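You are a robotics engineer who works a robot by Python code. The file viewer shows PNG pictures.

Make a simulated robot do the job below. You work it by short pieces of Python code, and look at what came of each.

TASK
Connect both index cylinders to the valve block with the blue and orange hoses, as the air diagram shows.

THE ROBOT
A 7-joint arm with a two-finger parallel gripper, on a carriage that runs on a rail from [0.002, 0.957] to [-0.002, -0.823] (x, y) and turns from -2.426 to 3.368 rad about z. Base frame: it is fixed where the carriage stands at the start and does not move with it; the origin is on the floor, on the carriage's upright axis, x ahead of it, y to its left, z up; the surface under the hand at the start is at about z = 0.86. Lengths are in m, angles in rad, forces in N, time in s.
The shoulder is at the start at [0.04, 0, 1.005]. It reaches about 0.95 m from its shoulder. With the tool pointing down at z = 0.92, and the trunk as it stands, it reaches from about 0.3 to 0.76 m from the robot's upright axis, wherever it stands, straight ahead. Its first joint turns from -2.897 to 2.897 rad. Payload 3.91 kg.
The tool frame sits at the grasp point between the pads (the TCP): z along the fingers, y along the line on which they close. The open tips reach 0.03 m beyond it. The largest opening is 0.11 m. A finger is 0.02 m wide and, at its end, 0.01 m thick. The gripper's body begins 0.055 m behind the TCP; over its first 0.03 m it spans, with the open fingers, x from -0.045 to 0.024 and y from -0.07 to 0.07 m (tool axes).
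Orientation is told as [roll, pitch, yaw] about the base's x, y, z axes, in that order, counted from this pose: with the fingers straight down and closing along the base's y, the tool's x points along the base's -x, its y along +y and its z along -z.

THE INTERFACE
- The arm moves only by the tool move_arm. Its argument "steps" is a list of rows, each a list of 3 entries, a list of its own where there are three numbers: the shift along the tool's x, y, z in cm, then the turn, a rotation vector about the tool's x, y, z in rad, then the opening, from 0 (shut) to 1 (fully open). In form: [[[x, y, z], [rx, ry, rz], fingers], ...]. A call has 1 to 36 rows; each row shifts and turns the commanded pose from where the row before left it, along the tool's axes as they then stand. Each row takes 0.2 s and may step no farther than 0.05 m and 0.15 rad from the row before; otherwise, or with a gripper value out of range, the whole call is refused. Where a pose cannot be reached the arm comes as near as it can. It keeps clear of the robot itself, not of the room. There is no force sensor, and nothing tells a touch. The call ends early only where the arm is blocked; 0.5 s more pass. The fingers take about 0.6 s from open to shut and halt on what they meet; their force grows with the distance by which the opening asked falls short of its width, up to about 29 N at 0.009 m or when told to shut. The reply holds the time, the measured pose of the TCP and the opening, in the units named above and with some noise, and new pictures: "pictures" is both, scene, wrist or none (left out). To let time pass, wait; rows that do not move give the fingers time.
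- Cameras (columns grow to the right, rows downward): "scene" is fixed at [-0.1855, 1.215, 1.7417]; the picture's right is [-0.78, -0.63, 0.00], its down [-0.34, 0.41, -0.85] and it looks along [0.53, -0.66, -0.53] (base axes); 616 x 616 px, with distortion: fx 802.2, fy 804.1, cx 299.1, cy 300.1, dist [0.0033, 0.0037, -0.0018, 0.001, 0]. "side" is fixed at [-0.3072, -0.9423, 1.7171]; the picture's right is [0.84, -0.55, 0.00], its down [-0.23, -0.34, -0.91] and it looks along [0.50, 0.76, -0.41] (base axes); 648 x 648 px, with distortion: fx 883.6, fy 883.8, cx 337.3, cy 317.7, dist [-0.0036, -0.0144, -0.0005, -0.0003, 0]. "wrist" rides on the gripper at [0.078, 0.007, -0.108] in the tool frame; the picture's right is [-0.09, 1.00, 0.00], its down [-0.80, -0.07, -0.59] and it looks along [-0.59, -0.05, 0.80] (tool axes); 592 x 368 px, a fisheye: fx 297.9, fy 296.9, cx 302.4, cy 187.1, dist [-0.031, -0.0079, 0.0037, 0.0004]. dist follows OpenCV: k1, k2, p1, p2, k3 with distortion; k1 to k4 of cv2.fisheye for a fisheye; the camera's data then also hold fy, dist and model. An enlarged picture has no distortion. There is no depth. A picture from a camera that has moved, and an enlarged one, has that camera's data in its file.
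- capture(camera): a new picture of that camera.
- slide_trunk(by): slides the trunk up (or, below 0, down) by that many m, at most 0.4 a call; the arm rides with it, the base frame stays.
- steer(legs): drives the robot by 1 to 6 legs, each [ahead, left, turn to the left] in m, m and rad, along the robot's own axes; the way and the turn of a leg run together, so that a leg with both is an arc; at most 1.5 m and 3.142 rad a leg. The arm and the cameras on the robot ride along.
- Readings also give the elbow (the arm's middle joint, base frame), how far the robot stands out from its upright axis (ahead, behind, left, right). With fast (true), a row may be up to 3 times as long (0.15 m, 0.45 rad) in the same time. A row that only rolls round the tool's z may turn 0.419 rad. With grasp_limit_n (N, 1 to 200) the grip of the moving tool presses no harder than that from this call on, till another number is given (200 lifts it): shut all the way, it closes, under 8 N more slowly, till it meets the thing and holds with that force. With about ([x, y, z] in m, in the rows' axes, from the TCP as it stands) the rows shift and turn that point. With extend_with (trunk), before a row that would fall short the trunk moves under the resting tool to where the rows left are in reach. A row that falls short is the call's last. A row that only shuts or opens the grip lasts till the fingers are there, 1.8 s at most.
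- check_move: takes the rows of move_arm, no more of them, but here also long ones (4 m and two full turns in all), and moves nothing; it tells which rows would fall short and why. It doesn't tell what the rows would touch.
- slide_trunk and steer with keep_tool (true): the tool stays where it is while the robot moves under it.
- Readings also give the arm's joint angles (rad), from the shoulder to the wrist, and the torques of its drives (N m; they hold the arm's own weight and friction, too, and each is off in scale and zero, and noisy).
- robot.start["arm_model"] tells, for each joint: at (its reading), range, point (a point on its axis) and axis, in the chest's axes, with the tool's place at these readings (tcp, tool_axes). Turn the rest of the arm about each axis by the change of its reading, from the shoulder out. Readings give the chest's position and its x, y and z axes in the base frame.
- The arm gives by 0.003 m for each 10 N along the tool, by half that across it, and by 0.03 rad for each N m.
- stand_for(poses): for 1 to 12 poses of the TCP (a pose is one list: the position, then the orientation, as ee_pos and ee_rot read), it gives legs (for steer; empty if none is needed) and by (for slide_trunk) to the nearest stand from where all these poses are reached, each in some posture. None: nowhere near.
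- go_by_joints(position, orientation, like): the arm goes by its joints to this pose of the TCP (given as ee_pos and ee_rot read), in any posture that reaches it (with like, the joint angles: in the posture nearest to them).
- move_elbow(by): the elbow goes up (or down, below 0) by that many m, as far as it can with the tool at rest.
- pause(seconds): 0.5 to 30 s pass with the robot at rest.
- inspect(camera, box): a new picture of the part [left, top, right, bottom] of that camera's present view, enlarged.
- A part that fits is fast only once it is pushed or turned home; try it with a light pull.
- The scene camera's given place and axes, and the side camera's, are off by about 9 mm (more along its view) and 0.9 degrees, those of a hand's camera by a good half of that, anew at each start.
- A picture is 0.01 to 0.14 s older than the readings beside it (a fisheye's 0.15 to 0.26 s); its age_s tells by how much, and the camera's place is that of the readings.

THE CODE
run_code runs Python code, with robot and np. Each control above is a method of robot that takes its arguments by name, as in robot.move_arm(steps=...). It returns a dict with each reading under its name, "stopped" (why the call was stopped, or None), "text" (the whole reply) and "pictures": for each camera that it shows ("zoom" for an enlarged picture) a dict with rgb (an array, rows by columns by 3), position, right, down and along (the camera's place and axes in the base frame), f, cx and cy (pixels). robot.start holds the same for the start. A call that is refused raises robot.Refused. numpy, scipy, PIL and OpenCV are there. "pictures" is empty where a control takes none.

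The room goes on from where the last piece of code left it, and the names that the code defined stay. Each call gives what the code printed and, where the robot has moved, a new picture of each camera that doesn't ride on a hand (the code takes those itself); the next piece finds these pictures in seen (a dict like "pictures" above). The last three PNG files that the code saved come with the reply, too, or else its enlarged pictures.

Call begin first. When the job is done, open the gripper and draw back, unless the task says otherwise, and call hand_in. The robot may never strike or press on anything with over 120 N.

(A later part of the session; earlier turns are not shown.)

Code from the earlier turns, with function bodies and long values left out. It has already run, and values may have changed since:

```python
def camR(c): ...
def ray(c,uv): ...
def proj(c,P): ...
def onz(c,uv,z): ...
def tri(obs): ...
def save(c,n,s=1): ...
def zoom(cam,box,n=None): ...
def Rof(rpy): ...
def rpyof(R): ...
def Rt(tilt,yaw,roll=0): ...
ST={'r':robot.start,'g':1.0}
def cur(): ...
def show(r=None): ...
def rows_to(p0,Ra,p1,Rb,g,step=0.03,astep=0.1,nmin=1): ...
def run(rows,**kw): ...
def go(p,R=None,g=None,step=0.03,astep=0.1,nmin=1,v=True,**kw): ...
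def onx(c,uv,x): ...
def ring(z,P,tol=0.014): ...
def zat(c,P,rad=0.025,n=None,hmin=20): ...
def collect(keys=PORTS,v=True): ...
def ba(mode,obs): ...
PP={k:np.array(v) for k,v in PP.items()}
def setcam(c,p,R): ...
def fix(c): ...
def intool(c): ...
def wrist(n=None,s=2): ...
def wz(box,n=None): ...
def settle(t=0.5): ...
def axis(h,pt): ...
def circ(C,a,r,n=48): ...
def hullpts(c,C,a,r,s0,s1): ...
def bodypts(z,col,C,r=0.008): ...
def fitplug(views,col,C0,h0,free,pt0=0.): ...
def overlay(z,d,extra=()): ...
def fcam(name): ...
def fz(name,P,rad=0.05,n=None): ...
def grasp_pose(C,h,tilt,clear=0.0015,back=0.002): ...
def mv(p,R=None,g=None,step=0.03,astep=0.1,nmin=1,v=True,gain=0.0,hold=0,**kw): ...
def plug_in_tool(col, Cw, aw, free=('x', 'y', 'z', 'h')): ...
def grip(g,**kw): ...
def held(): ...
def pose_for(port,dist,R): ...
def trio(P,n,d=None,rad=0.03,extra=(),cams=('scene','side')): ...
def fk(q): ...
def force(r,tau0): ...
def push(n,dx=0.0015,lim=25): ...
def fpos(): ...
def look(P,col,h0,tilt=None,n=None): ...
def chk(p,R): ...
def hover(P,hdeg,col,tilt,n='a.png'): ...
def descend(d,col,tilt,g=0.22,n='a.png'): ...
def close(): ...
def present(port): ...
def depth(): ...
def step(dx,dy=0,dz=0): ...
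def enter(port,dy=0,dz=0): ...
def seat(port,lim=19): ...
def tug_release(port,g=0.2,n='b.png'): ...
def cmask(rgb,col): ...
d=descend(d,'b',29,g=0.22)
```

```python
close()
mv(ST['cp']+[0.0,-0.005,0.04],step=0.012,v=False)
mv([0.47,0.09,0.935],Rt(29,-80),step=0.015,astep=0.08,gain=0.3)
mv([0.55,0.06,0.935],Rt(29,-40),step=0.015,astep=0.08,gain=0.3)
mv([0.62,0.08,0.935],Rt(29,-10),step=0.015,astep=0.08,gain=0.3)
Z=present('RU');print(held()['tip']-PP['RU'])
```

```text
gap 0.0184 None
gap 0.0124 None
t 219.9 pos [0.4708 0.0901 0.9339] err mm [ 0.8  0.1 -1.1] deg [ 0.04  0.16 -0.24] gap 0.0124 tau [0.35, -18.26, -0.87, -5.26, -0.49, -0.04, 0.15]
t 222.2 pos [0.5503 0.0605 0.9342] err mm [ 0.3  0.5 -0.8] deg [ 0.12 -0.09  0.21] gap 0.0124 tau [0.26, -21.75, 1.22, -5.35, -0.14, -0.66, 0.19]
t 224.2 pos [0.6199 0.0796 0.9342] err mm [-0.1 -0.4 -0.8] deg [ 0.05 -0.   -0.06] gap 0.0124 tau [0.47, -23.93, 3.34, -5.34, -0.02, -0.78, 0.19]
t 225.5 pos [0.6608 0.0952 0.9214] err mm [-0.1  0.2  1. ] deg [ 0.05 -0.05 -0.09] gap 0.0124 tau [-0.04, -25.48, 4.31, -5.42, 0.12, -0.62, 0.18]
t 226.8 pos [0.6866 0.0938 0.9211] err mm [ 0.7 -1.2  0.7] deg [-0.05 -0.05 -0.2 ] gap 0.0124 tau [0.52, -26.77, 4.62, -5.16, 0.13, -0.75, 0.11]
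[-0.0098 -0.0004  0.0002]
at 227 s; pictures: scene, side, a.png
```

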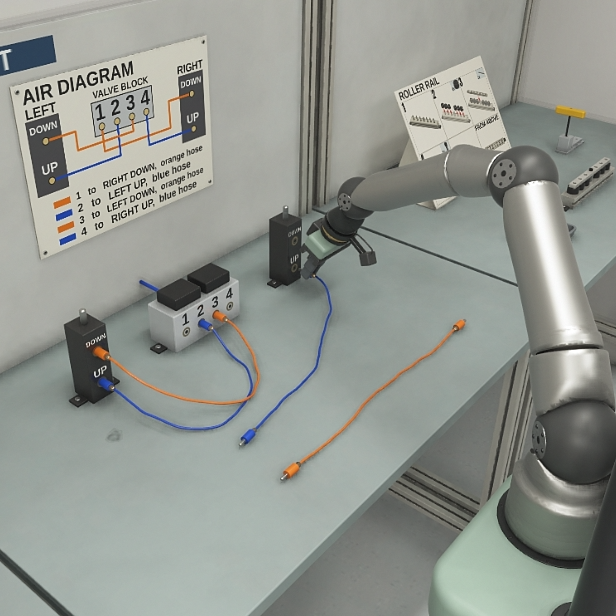

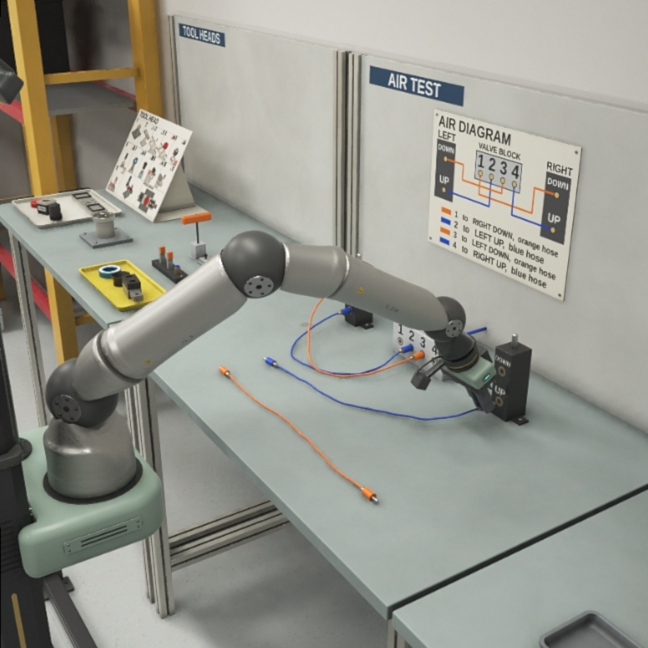

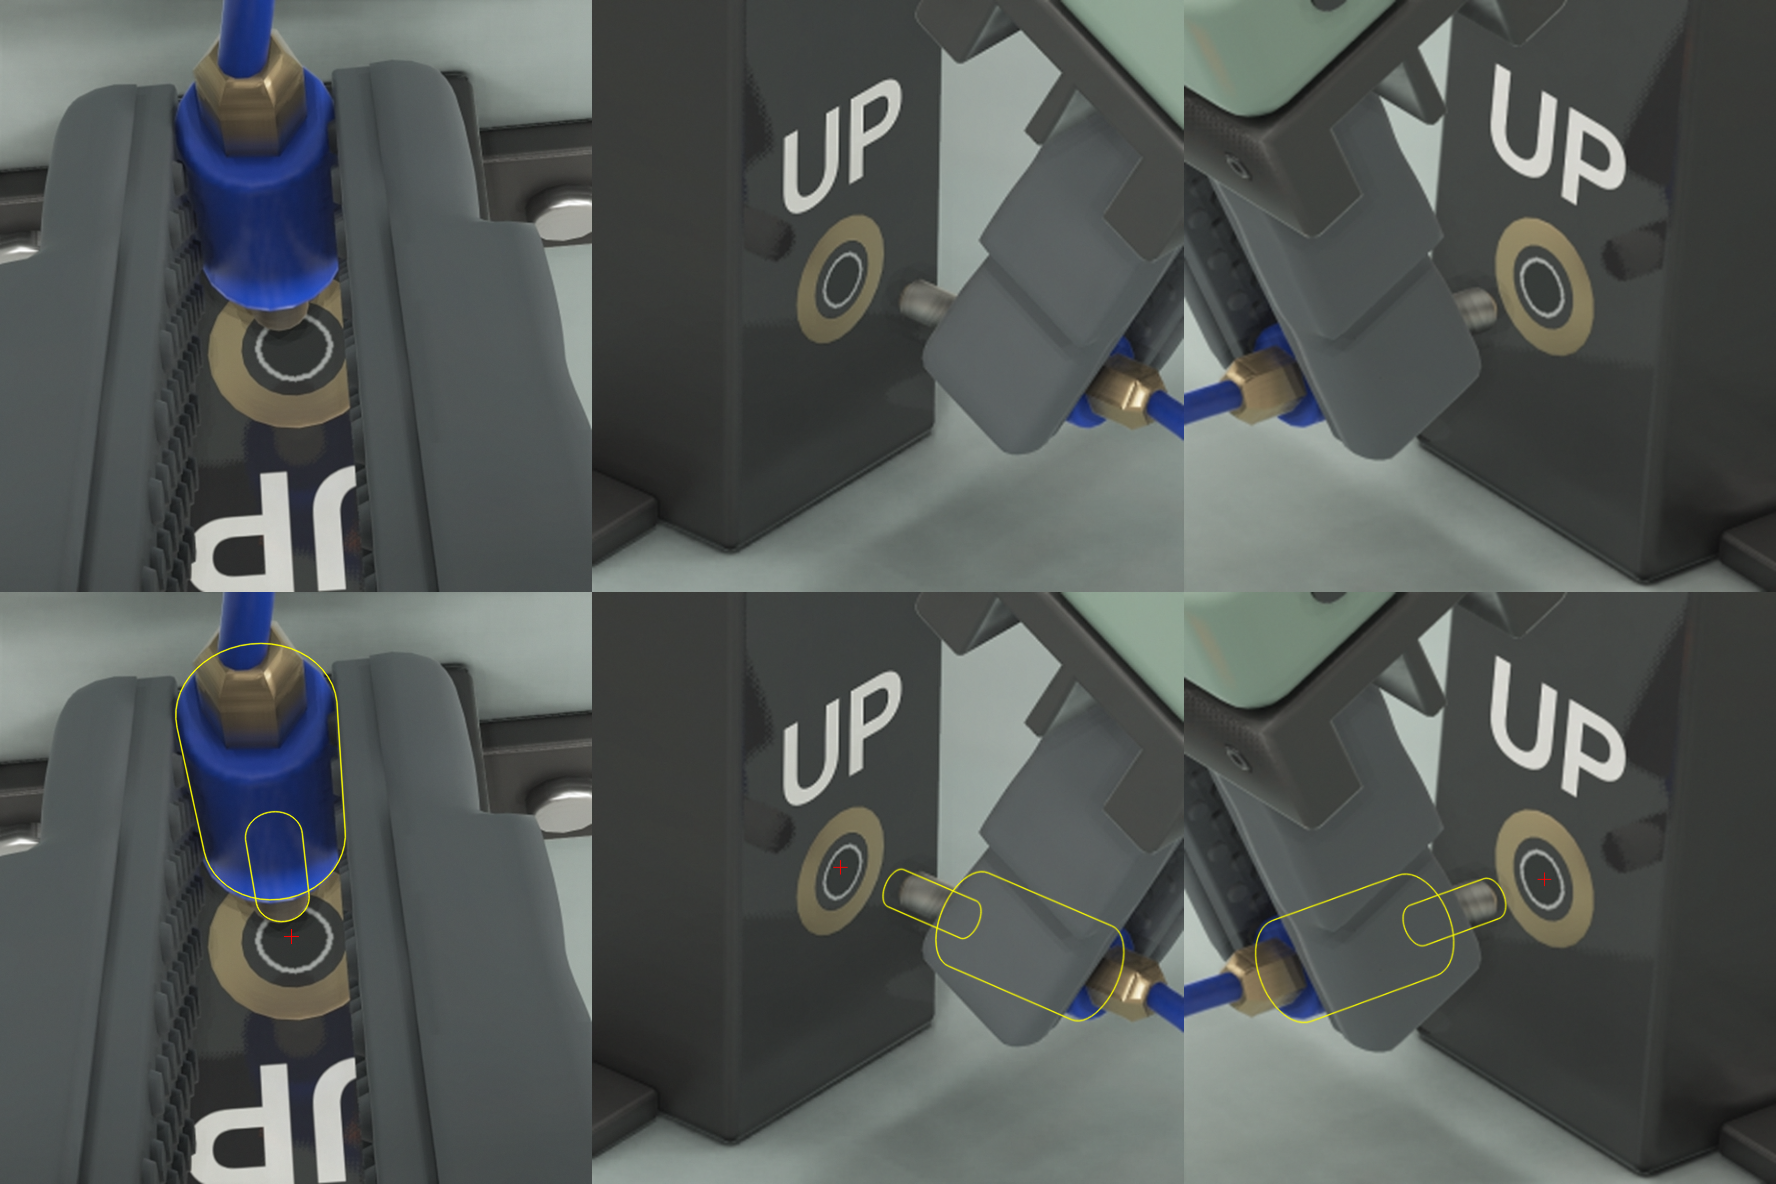

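```python
if enter('RU',dy=0.0007,dz=-0.0008): Z=seat('RU')
else: Z=trio(PP['RU']-[0.010,0,0],'a.png')
```

```text
cmd -1.5 meas -1.4 e [ 1.2 -0.2] F [-0.2 -0.1  0.1] gap 0.0124
cmd 0.3 meas 1.3 e [ 0.9 -1.3] F [-0.3 -0.2  0.1] gap 0.0124
cmd 2.1 meas 3.4 e [0.6 0.8] F [-0.2 -0.2  0.2] gap 0.0124
cmd 3.9 meas 3.6 e [ 0.8 -0.6] F [0.4 0.1 1. ] gap 0.0124
cmd 5.7 meas 6.0 e [ 1.3 -1.2] F [2.9 0.3 1.9] gap 0.0124
cmd 7.5 meas 6.2 e [0.7 0.2] F [ 3.5 -0.1  0.3] gap 0.0124
cmd 8.7 meas 8.6 e [ 0.4 -1.9] F [ 3.4 -0.1  0.9] gap 0.0124
cmd 9.9 meas 9.0 e [ 0.3 -1.8] F [ 4.3 -0.3  1. ] gap 0.0124
cmd 11.1 meas 9.1 e [ 0.3 -1.8] F [ 5.7 -0.3  0.4] gap 0.0124
cmd 12.3 meas 9.4 e [-0.3 -0.5] F [ 7.3 -0.6  0.1] gap 0.0124
cmd 13.5 meas 9.9 e [-0.7  0.3] F [10.1 -1.3 -0.6] gap 0.0124
cmd 14.7 meas 10.2 e [-0.7  0.3] F [11.1 -1.5 -0.4] gap 0.0124
cmd 15.9 meas 13.4 e [-0.8 -0.2] F [ 9.7 -1.1 -0.1] gap 0.0124
cmd 17.1 meas 14.6 e [-0.  -1.4] F [ 9.9 -1.3 -0. ] gap 0.0124
cmd 18.3 meas 14.7 e [-0.3 -0.4] F [11.1 -1.5  0.9] gap 0.0124
cmd 19.5 meas 14.7 e [-0.3 -0.4] F [12.2 -1.4  0.8] gap 0.0124
cmd 20.7 meas 14.8 e [-0.3 -0.4] F [17.3 -2.  -2.3] gap 0.0124
at 238 s; pictures: scene, side, a.png
```

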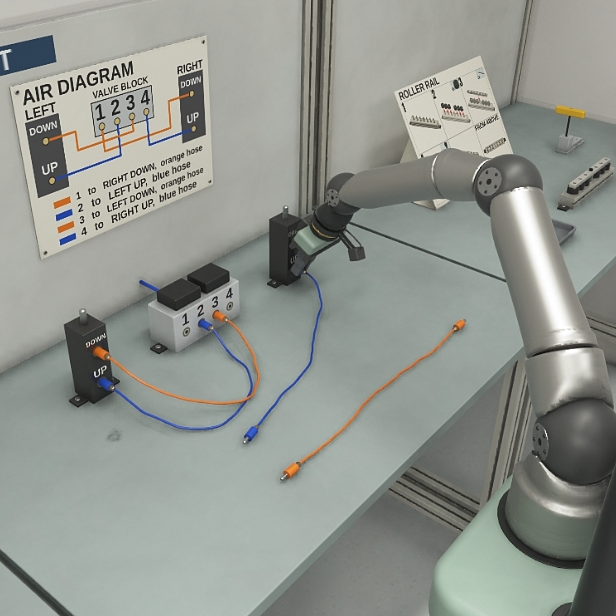

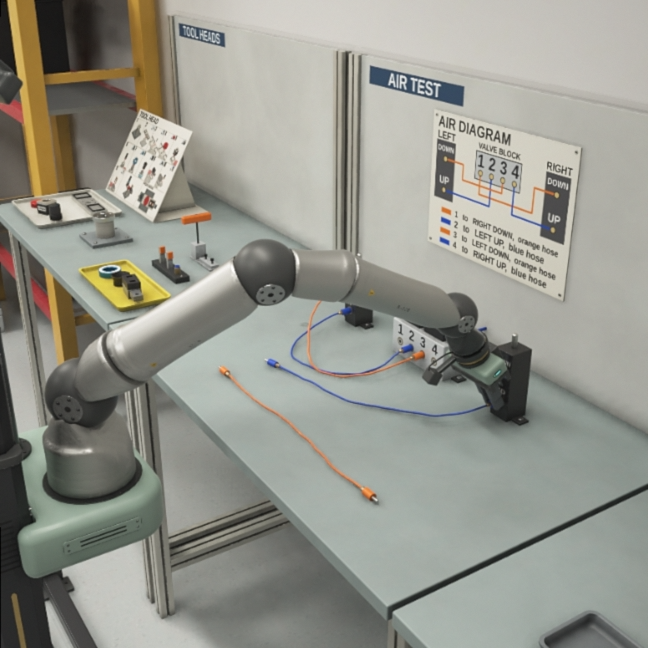

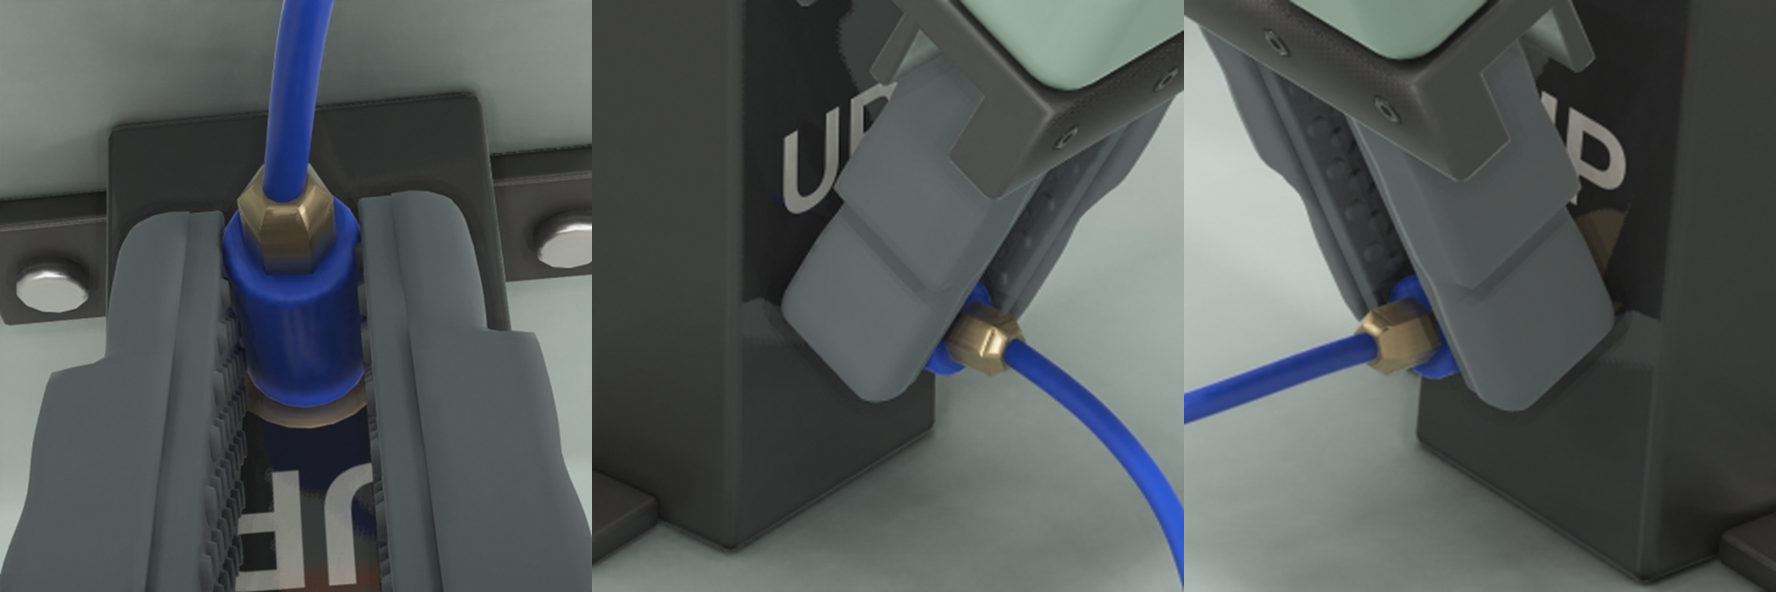

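```python
if tug_release('RU'):
    X,e=tri([(fcam('scene'),(251,433)),(fcam('side'),(273,363))]);print(X,e)
    mv([0.55,0.3,1.03],Rt(22,40),gain=0.3)
    d=hover(X,105,'b',22)
```

```text
cmd 18.7 meas 14.8 e [-0.3 -0.4] F [10.7 -0.3  0.8] gap 0.0124
cmd 13.8 meas 14.4 e [-0.2 -0.9] F [-2.4  2.   1.3] gap 0.0124
cmd 12.8 meas 14.4 e [-0.2 -0.9] F [-4.5  1.4  1.4] gap 0.0124
cmd 11.8 meas 15.3 e [ 0.4 -2. ] F [-8.8  2.3  2. ] gap 0.0124
gap 0.0224 None
t 244.4 pos [0.66   0.0958 0.9813] err mm [-0.3  0.5 -0.5] deg [ 0.06 -0.26 -0.14] gap 0.0224 tau [-0.11, -24.17, 4.38, -5.83, 0.1, -0.55, 0.16]
[0.4814 0.5051 0.8687] [0.0003, 0.0003]
t 246.5 pos [0.55   0.3015 1.0291] err mm [ 0.   1.5 -0.9] deg [-0.24 -0.05 -0.09] gap 0.0224 tau [-0.19, -14.17, 4.39, -5.55, 0.28, -0.4, 0.16]
every row is in reach
t 248.8 pos [0.4828 0.4926 0.9837] err mm [-1.6 -1.4  0.8] deg [-0.16  0.18  0.22] gap 0.0224 tau [0.01, -17.72, 6.38, -4.29, 0.54, -0.3, 0.22]
t 249.8 pos [0.4853 0.4946 0.9429] err mm [0.9 0.6 0. ] deg [-0.1   0.14  0.2 ] gap 0.0272 tau [0.21, -18.39, 6.59, -3.87, 0.39, -0.23, 0.22]
C [0.4838 0.5067 0.8668] h 103.4 pt 0.0 r 7.00 L 22.00 med 0.06
[0.74, 0.78, 1.265, 1.915, -0.447, 0.932, -1.175]
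at 250 s; pictures: scene, side, b.png, a.png
```

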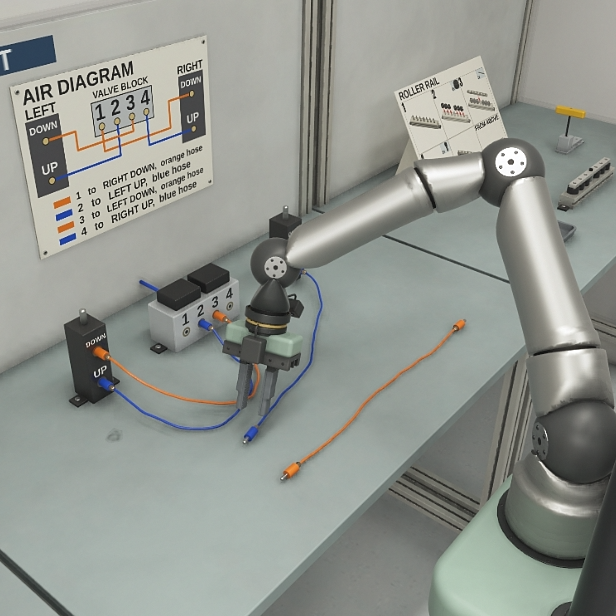

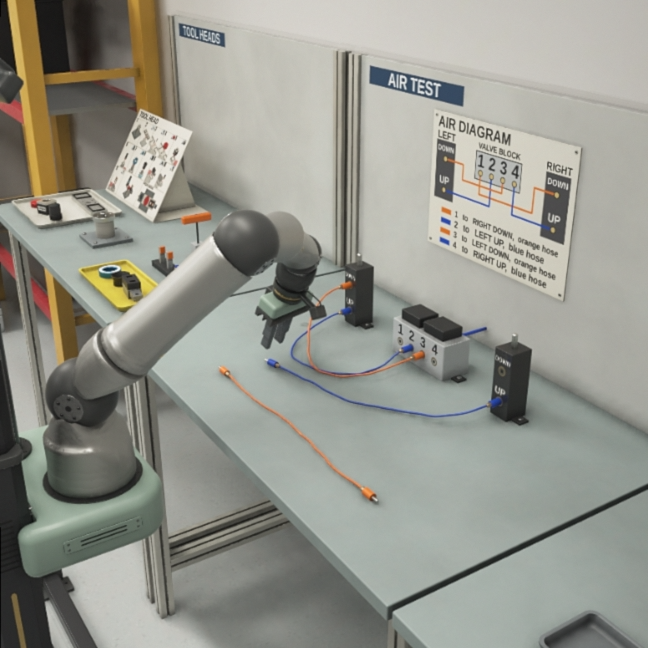

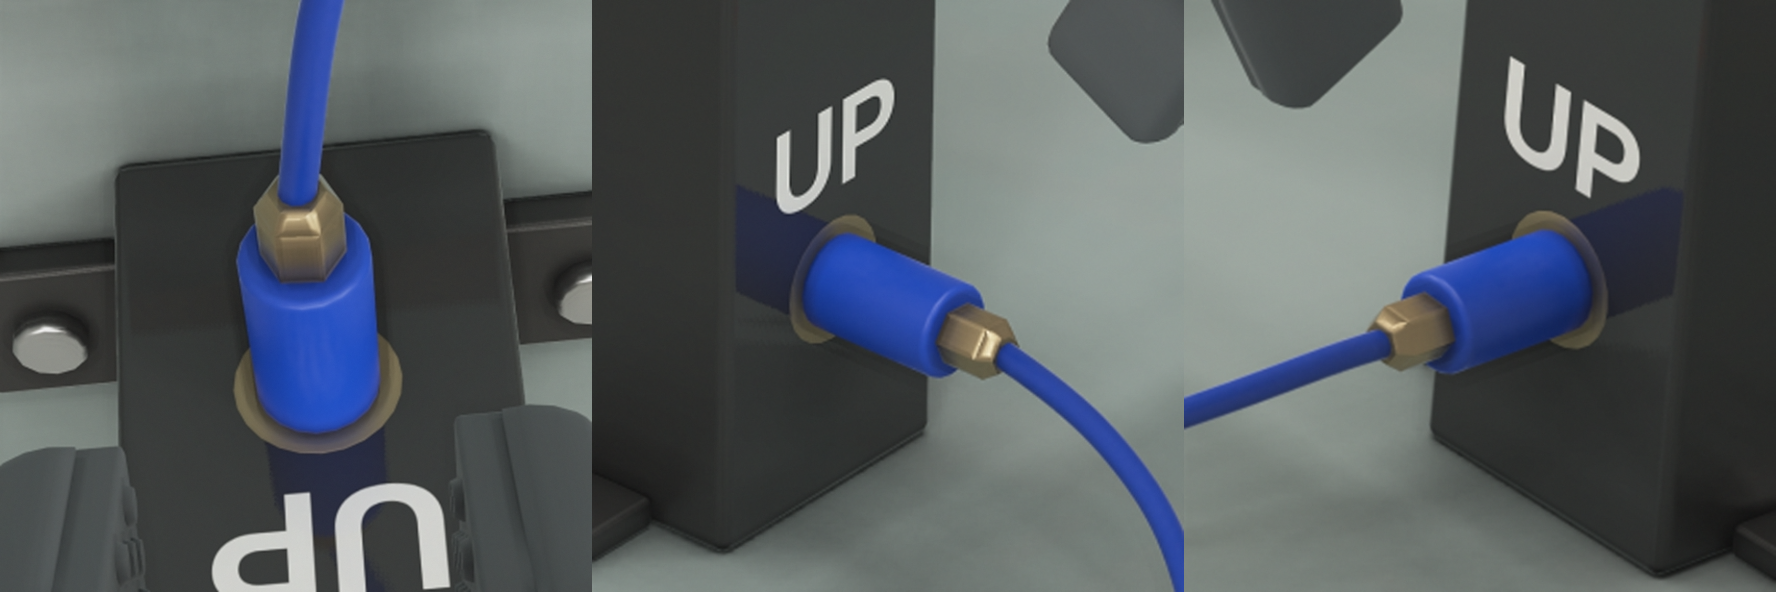

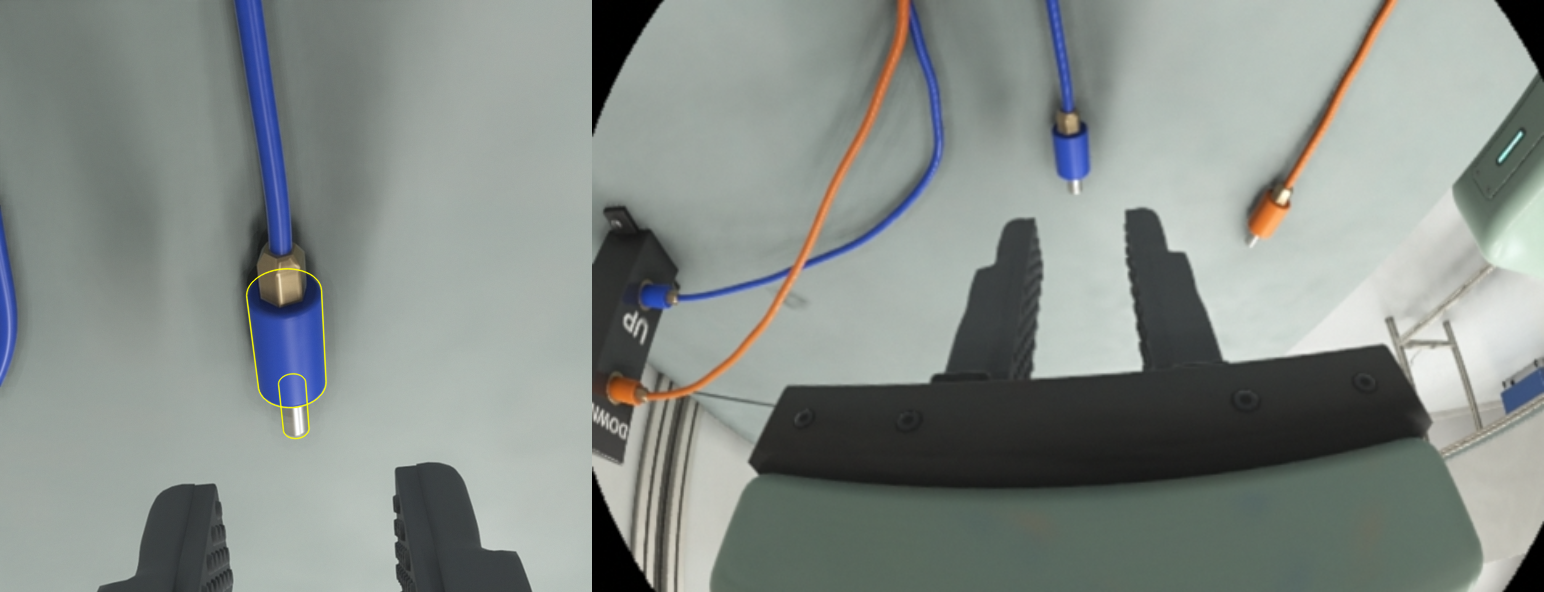

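```python
print(ST['r']['elbow'])
r=robot.move_elbow(by=0.06);ST['r']=r;show();print(r['elbow'])
mv(ST['cp']+[0,0,-0.005],gain=0.3)
d=descend(d,'b',22,g=0.22)
```

```text
[0.2714, 0.1805, 1.2688]
t 251.0 pos [0.4851, 0.4945, 0.9434] rot [  0.17 -21.94 105.14] gap 0.0272 stop None q [0.522, 0.529, 0.876, 1.915, -0.019, 0.864, -1.543]
[0.2398, 0.2593, 1.321]
t 251.7 pos [0.4843 0.4946 0.9367] err mm [-0.4  0.4 -1.2] deg [-0.07  0.1   0.14] gap 0.0272 tau [0.43, -17.82, 4.04, -4.91, 0.37, -0.02, 0.16]
t 253.2 pos [0.4858 0.4962 0.9085] err mm [-0.7  0.7  0.1] deg [-0.08  0.09 -0.1 ] gap 0.0244 tau [-0.21, -18.69, 4.08, -4.3, 0.3, -0.09, 0.17]
C [0.4839 0.505  0.8668] h 103.5 pt 0.0 r 7.00 L 22.00 med 0.09
t 254.9 pos [0.4872 0.4938 0.893 ] err mm [ 0.6 -0.   0.6] deg [-0.09  0.14 -0.12] gap 0.0244 tau [0.31, -18.97, 4.05, -4.38, 0.31, -0.08, 0.18]
C [0.4837 0.5048 0.8668] h 103.6 pt 0.0 r 7.00 L 22.00 med 0.13
{'col': 'b', 'C': array([-0.001 ,  0.0003,  0.028 ]), 'a': array([-0.9272,  0.0012,  0.3746]), 'tilt': 22}
at 255 s; pictures: scene, side, a.png
```

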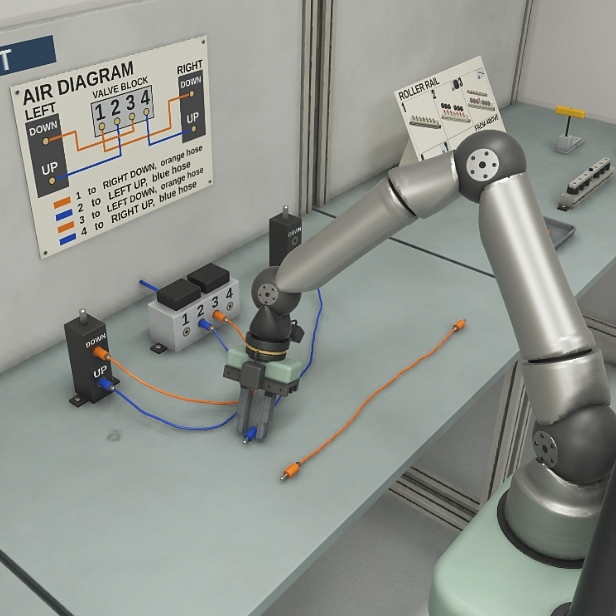

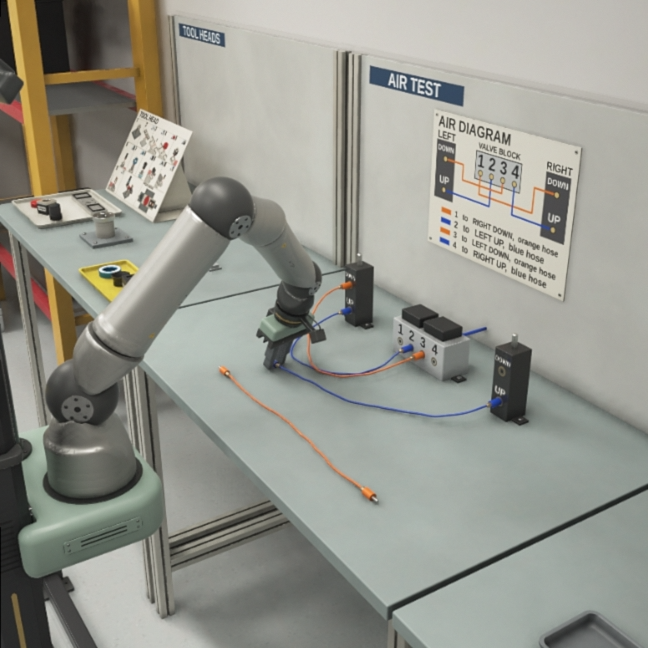

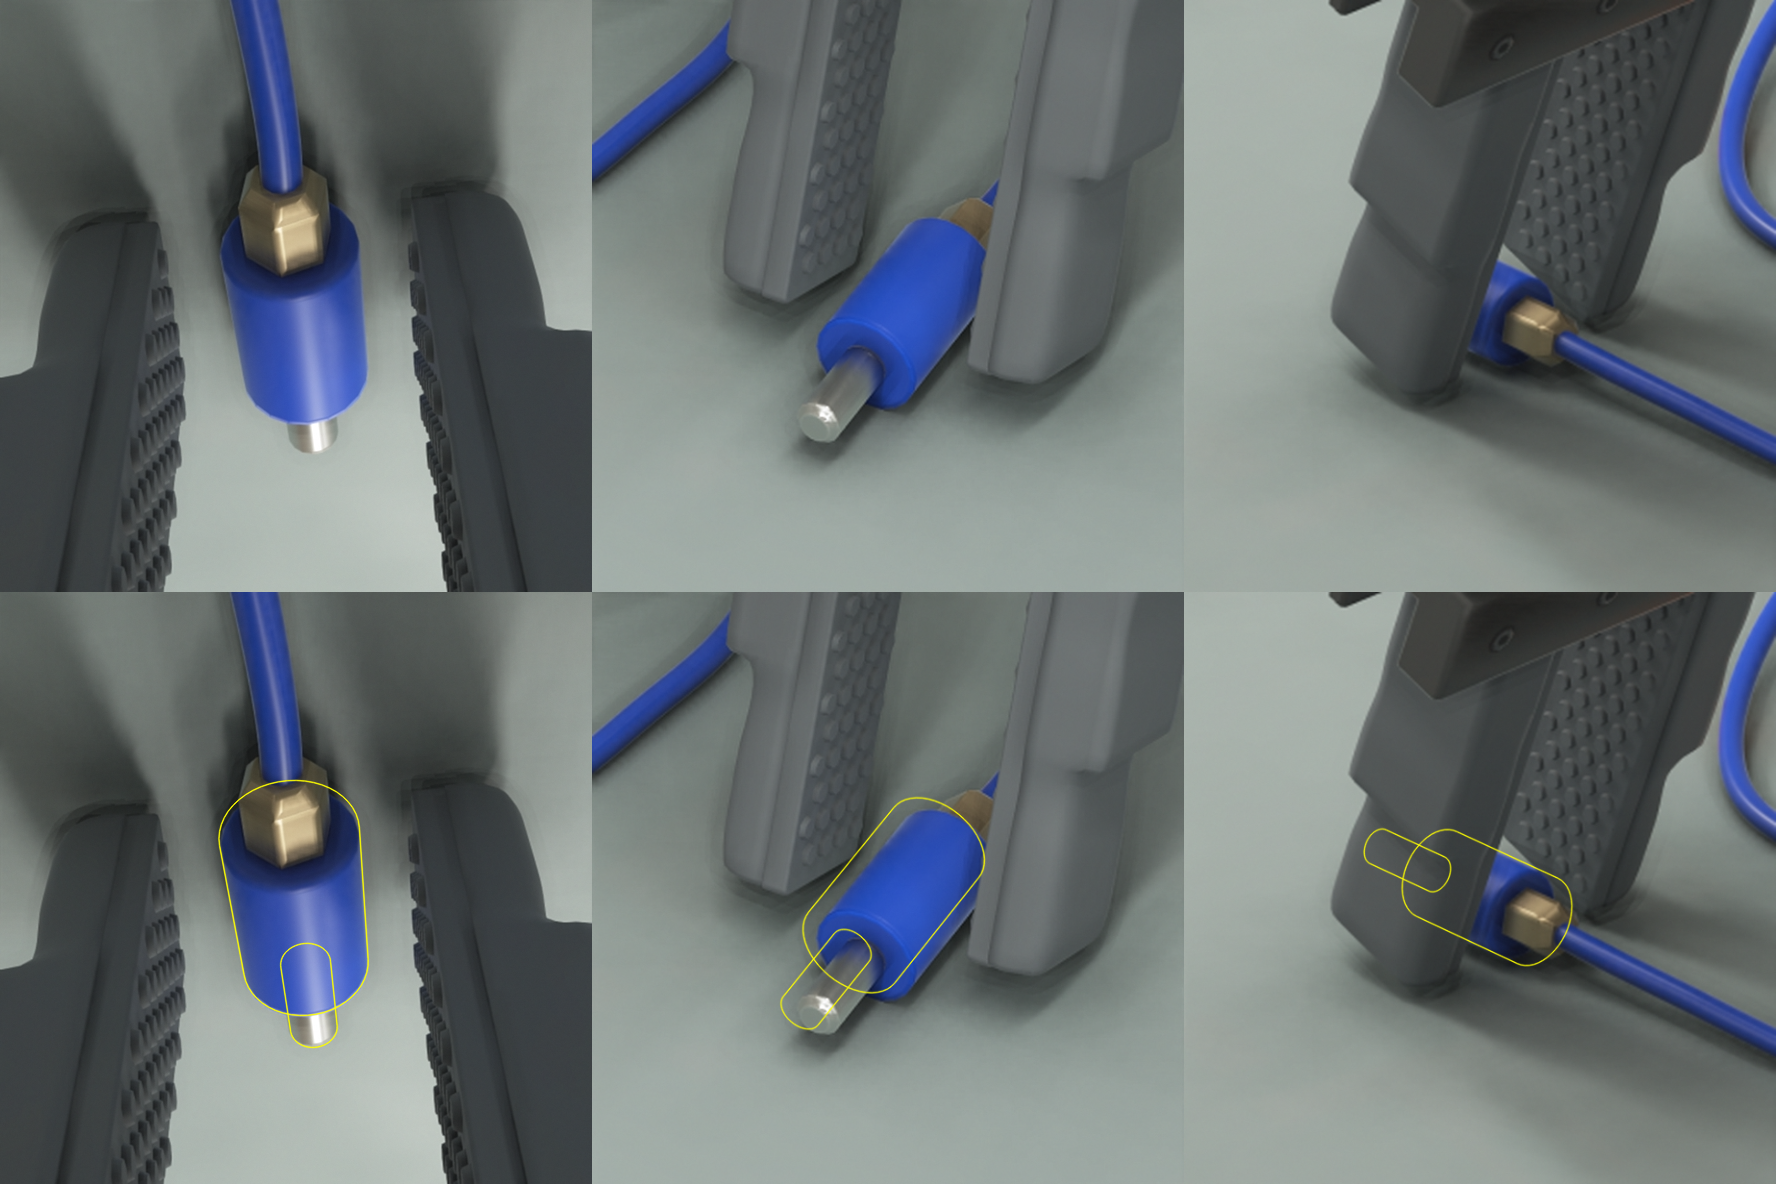

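```python
close()
mv(ST['cp']+[0.003,-0.025,0.05],step=0.012,v=False)
mv([0.52,0.39,0.965],Rt(22,65),step=0.015,astep=0.08,gain=0.3)
mv([0.58,0.315,0.96],Rt(22,25),step=0.015,astep=0.08,gain=0.3)
mv([0.63,0.288,0.945],Rt(22,0),step=0.015,astep=0.08,gain=0.3)
Z=present('P4');print(held()['tip']-PP['P4'])
```

```text
gap 0.0183 None
gap 0.0126 None
t 260.3 pos [0.5191 0.3905 0.9633] err mm [-0.9  0.5 -1.7] deg [ 0.02  0.05 -0.01] gap 0.0126 tau [-0.13, -16.46, 3.18, -5.32, 0.21, -0.09, 0.1]
t 262.7 pos [0.5803 0.3146 0.9602] err mm [ 0.3 -0.4  0.2] deg [ 0.02 -0.05 -0.02] gap 0.0126 tau [0.79, -18.58, 1.97, -5.83, 0.12, -0.44, 0.12]
t 264.4 pos [0.6286 0.2877 0.9464] err mm [-1.4 -0.3  1.4] deg [ 0.16 -0.    0.06] gap 0.0126 tau [-0.13, -21.75, 1.21, -5.57, -0.11, -0.59, 0.17]
t 265.5 pos [0.6639 0.2884 0.9209] err mm [-0.7  0.1 -0.2] deg [ 0.16 -0.    0.18] gap 0.0126 tau [0.36, -24.38, 1.0, -5.63, -0.01, -0.59, 0.14]
t 266.8 pos [0.6909 0.2887 0.9203] err mm [ 1.3  0.4 -0.8] deg [ 0.16 -0.    0.18] gap 0.0126 tau [-0.17, -26.06, 0.95, -5.68, -0.07, -0.64, 0.23]
[-0.0096  0.0002 -0.0002]
at 267 s; pictures: scene, side, a.png
```

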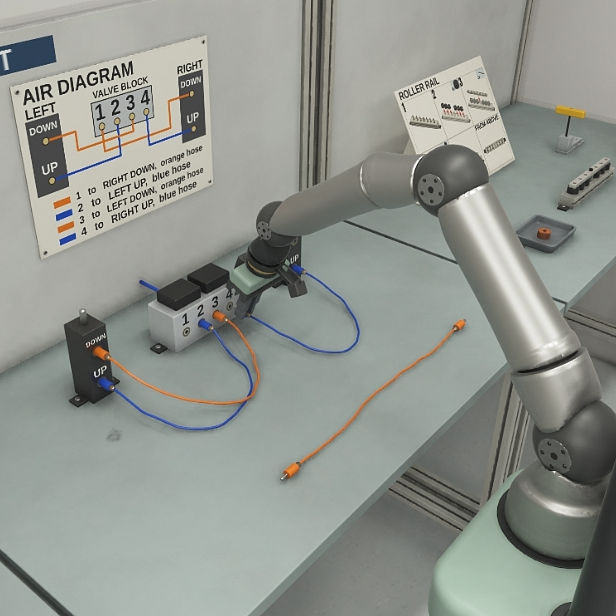

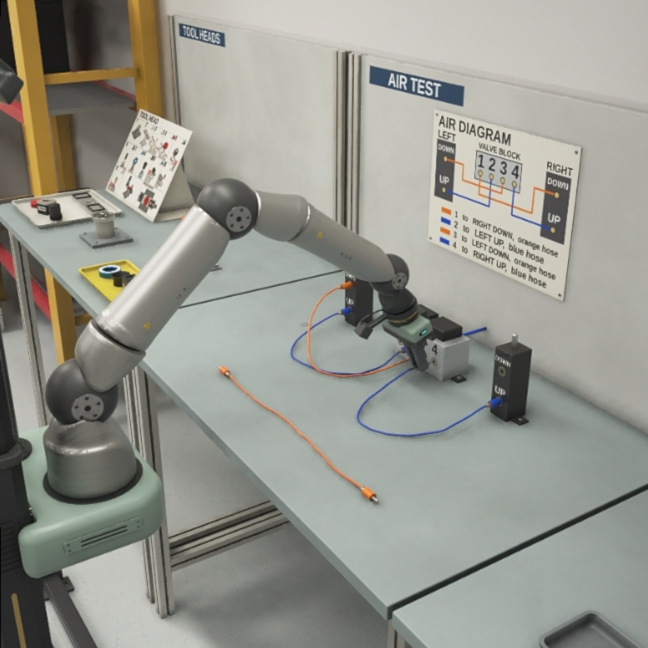

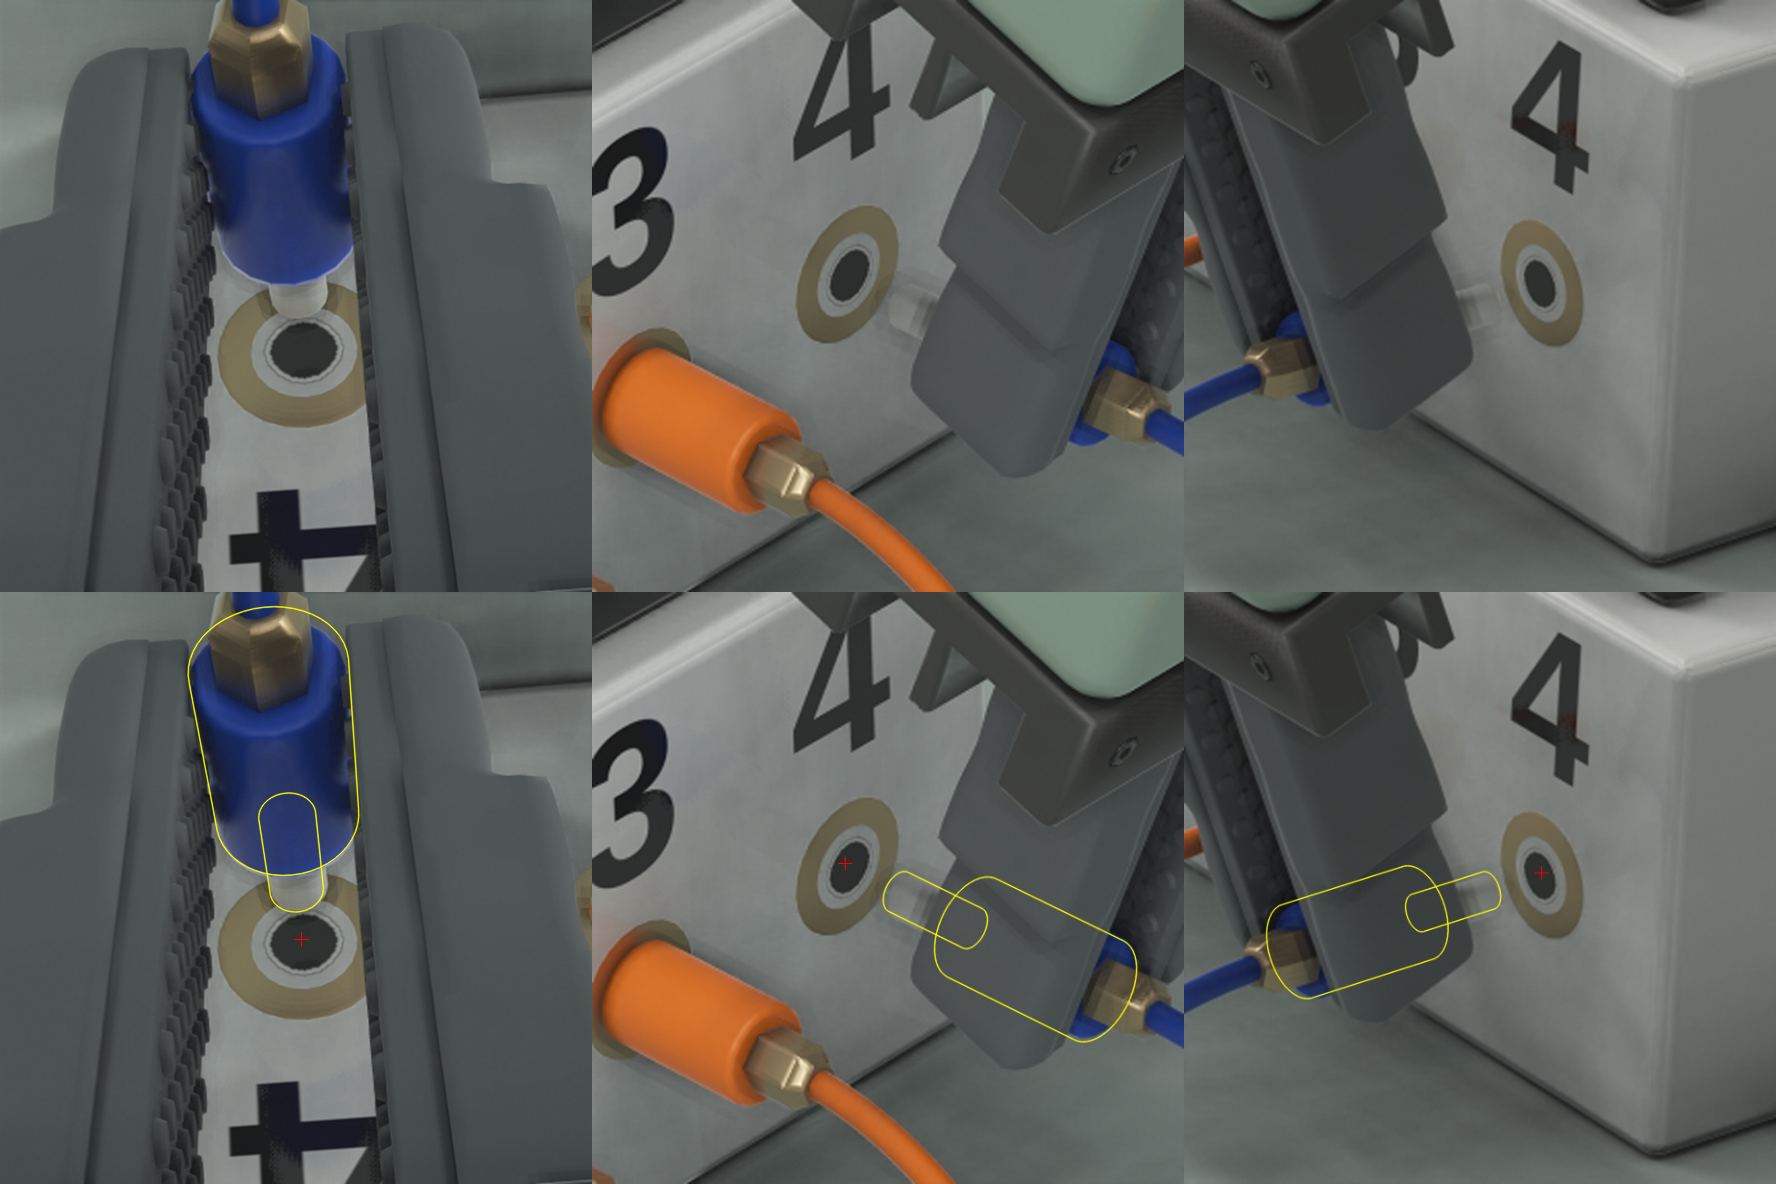

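```python
if enter('P4',dy=-0.0002,dz=0.0002): Z=seat('P4')
else: Z=trio(PP['P4']-[0.010,0,0],'a.png')
```

```text
cmd -1.3 meas -2.2 e [0.3 0.1] F [0.2 0.1 0.6] gap 0.0126
cmd 0.5 meas 0.5 e [-1.1 -0.8] F [ 0.3 -0.   0.1] gap 0.0126
cmd 2.3 meas 1.9 e [-1.4 -0. ] F [ 0.8  0.5 -0.3] gap 0.0126
cmd 4.1 meas 4.7 e [0.6 0.2] F [ 3.5 -0.3 -2.3] gap 0.0126
cmd 5.9 meas 6.2 e [ 0.3 -0. ] F [ 3.6  0.3 -3. ] gap 0.0126
cmd 7.7 meas 6.0 e [-0.9 -0.1] F [ 4.8  0.  -2.1] gap 0.0126
cmd 8.9 meas 6.4 e [-0.9 -0.1] F [ 6.7 -0.4 -2.9] gap 0.0126
cmd 10.1 meas 7.1 e [-0.2 -0.3] F [ 9.   0.1 -2.8] gap 0.0126
cmd 11.3 meas 7.6 e [-0.2 -0.2] F [11.  -0.8 -3.6] gap 0.0126
cmd 12.5 meas 8.4 e [-0.7  0.1] F [12.1 -0.2 -3.3] gap 0.0126
cmd 13.7 meas 8.8 e [-0.7  0.3] F [13.8 -0.8 -2.6] gap 0.0126
cmd 14.9 meas 11.0 e [0.7 0.6] F [10.7 -0.8 -1. ] gap 0.0126
cmd 16.1 meas 12.7 e [-0.7  0.2] F [10.5 -0.6 -0.8] gap 0.0126
cmd 17.3 meas 12.8 e [-0.7  0.3] F [13.6 -0.3 -1.6] gap 0.0126
cmd 18.5 meas 12.9 e [-0.7  0.3] F [17.6 -0.8 -3.3] gap 0.0126
at 277 s; pictures: scene, side, a.png
```

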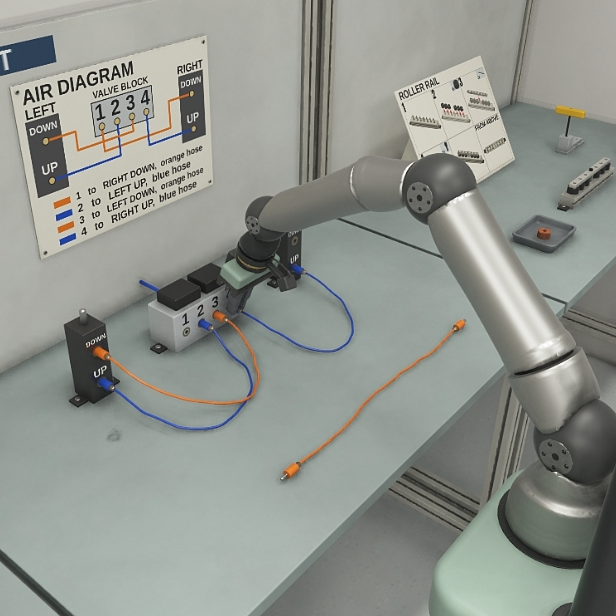

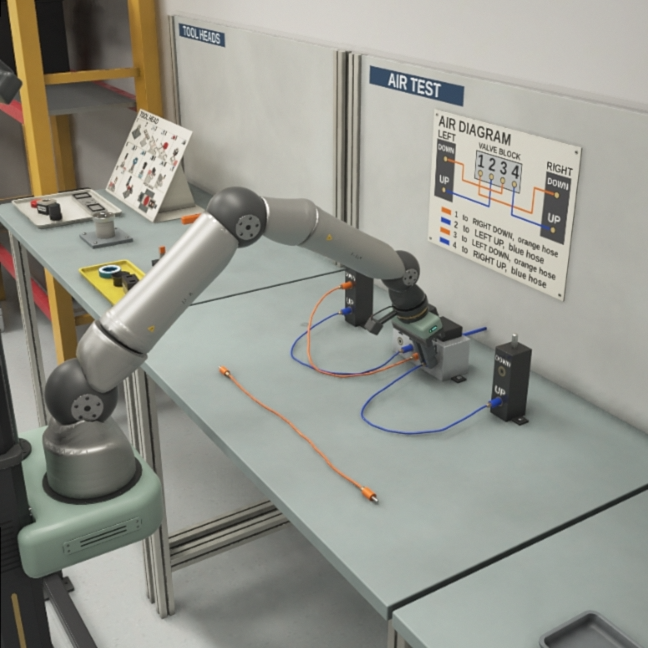

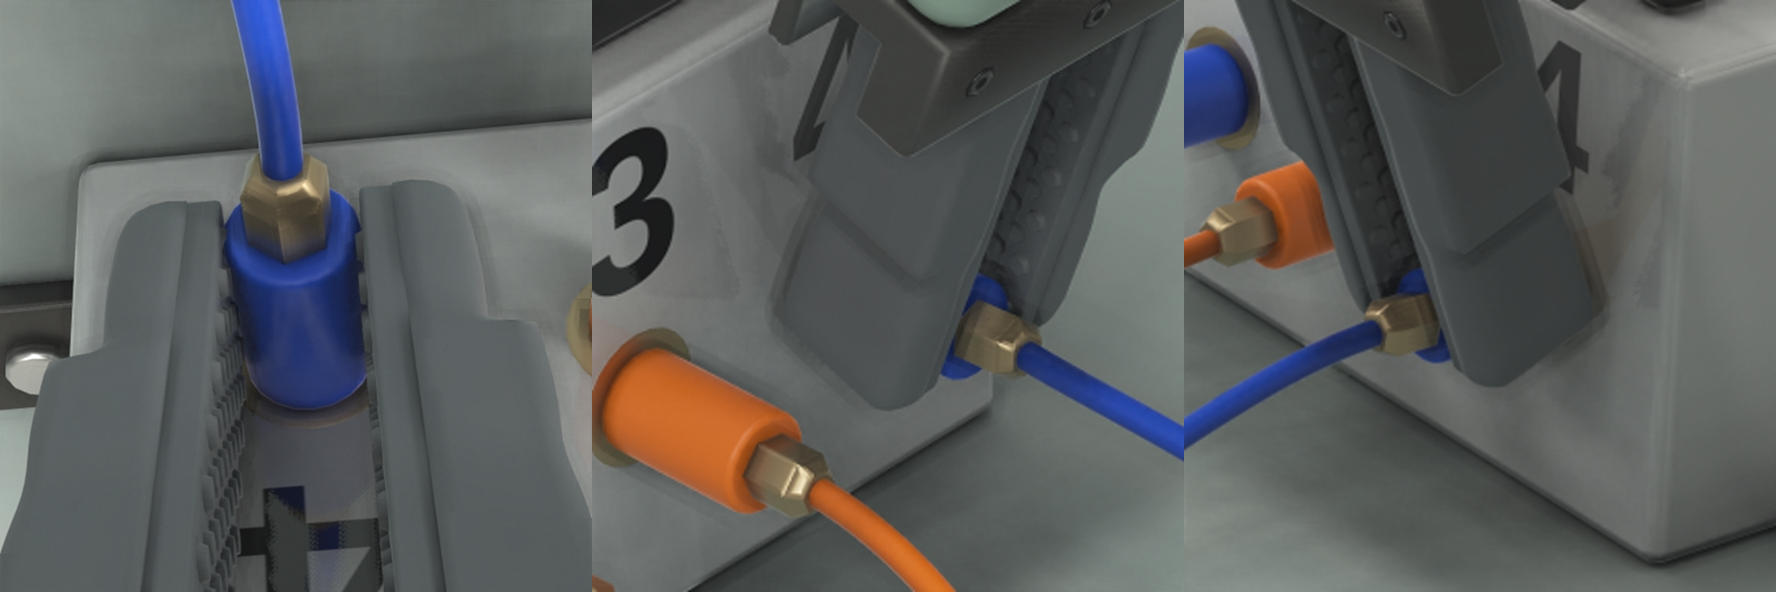

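```python
if tug_release('P4'):
    X,e=tri([(fcam('scene'),(460,325)),(fcam('side'),(368,494))]);print(X,e)
    mv([0.52,0.18,1.02],Rt(22,-40),gain=0.3)
    d=hover(X,-85,'o',22)
```

```text
cmd 16.5 meas 12.7 e [-0.7  0.2] F [12.  -0.9 -3.3] gap 0.0126
cmd 11.7 meas 12.5 e [-0.7 -0.1] F [-0.3  0.   1.1] gap 0.0126
cmd 10.7 meas 12.4 e [-0.6 -0.2] F [-3.9  0.4  1.4] gap 0.0126
cmd 9.7 meas 12.3 e [-0.7 -0.3] F [-5.9 -0.2  1.6] gap 0.0126
cmd 8.7 meas 12.3 e [-1.8  0.1] F [-10.1   0.1   2.5] gap 0.0126
gap 0.0216 None
t 283.3 pos [0.6617 0.2871 0.983 ] err mm [-0.2 -1.1 -0. ] deg [-0.05 -0.12  0.  ] gap 0.0216 tau [0.42, -23.17, 1.14, -6.31, -0.03, -0.46, 0.23]
[0.3836 0.0187 0.869 ] [0.0005, 0.0005]
t 285.1 pos [0.5191 0.1807 1.0187] err mm [-0.9  0.7 -1.3] deg [-0.14 -0.33 -0.06] gap 0.0216 tau [-0.05, -15.95, 0.49, -6.3, -0.39, -0.35, 0.26]
every row is in reach
t 287.0 pos [0.3822 0.0319 0.9829] err mm [-0.4  1.7  0. ] deg [-0.13  0.15 -0.38] gap 0.0216 tau [0.07, -14.45, -0.22, -5.53, -0.46, -0.17, 0.21]
t 287.8 pos [0.3825 0.0305 0.9426] err mm [-0.1  0.3 -0.3] deg [-0.13  0.2   0.12] gap 0.0276 tau [0.46, -16.06, -0.4, -5.01, -0.21, -0.22, 0.16]
C [0.3868 0.0194 0.8668] h -89.6 pt 0.0 r 7.00 L 22.00 med 0.08
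[0.199, 0.276, -0.464, 2.115, -0.326, 0.543, 1.108]
at 288 s; pictures: scene, side, b.png, a.png
```

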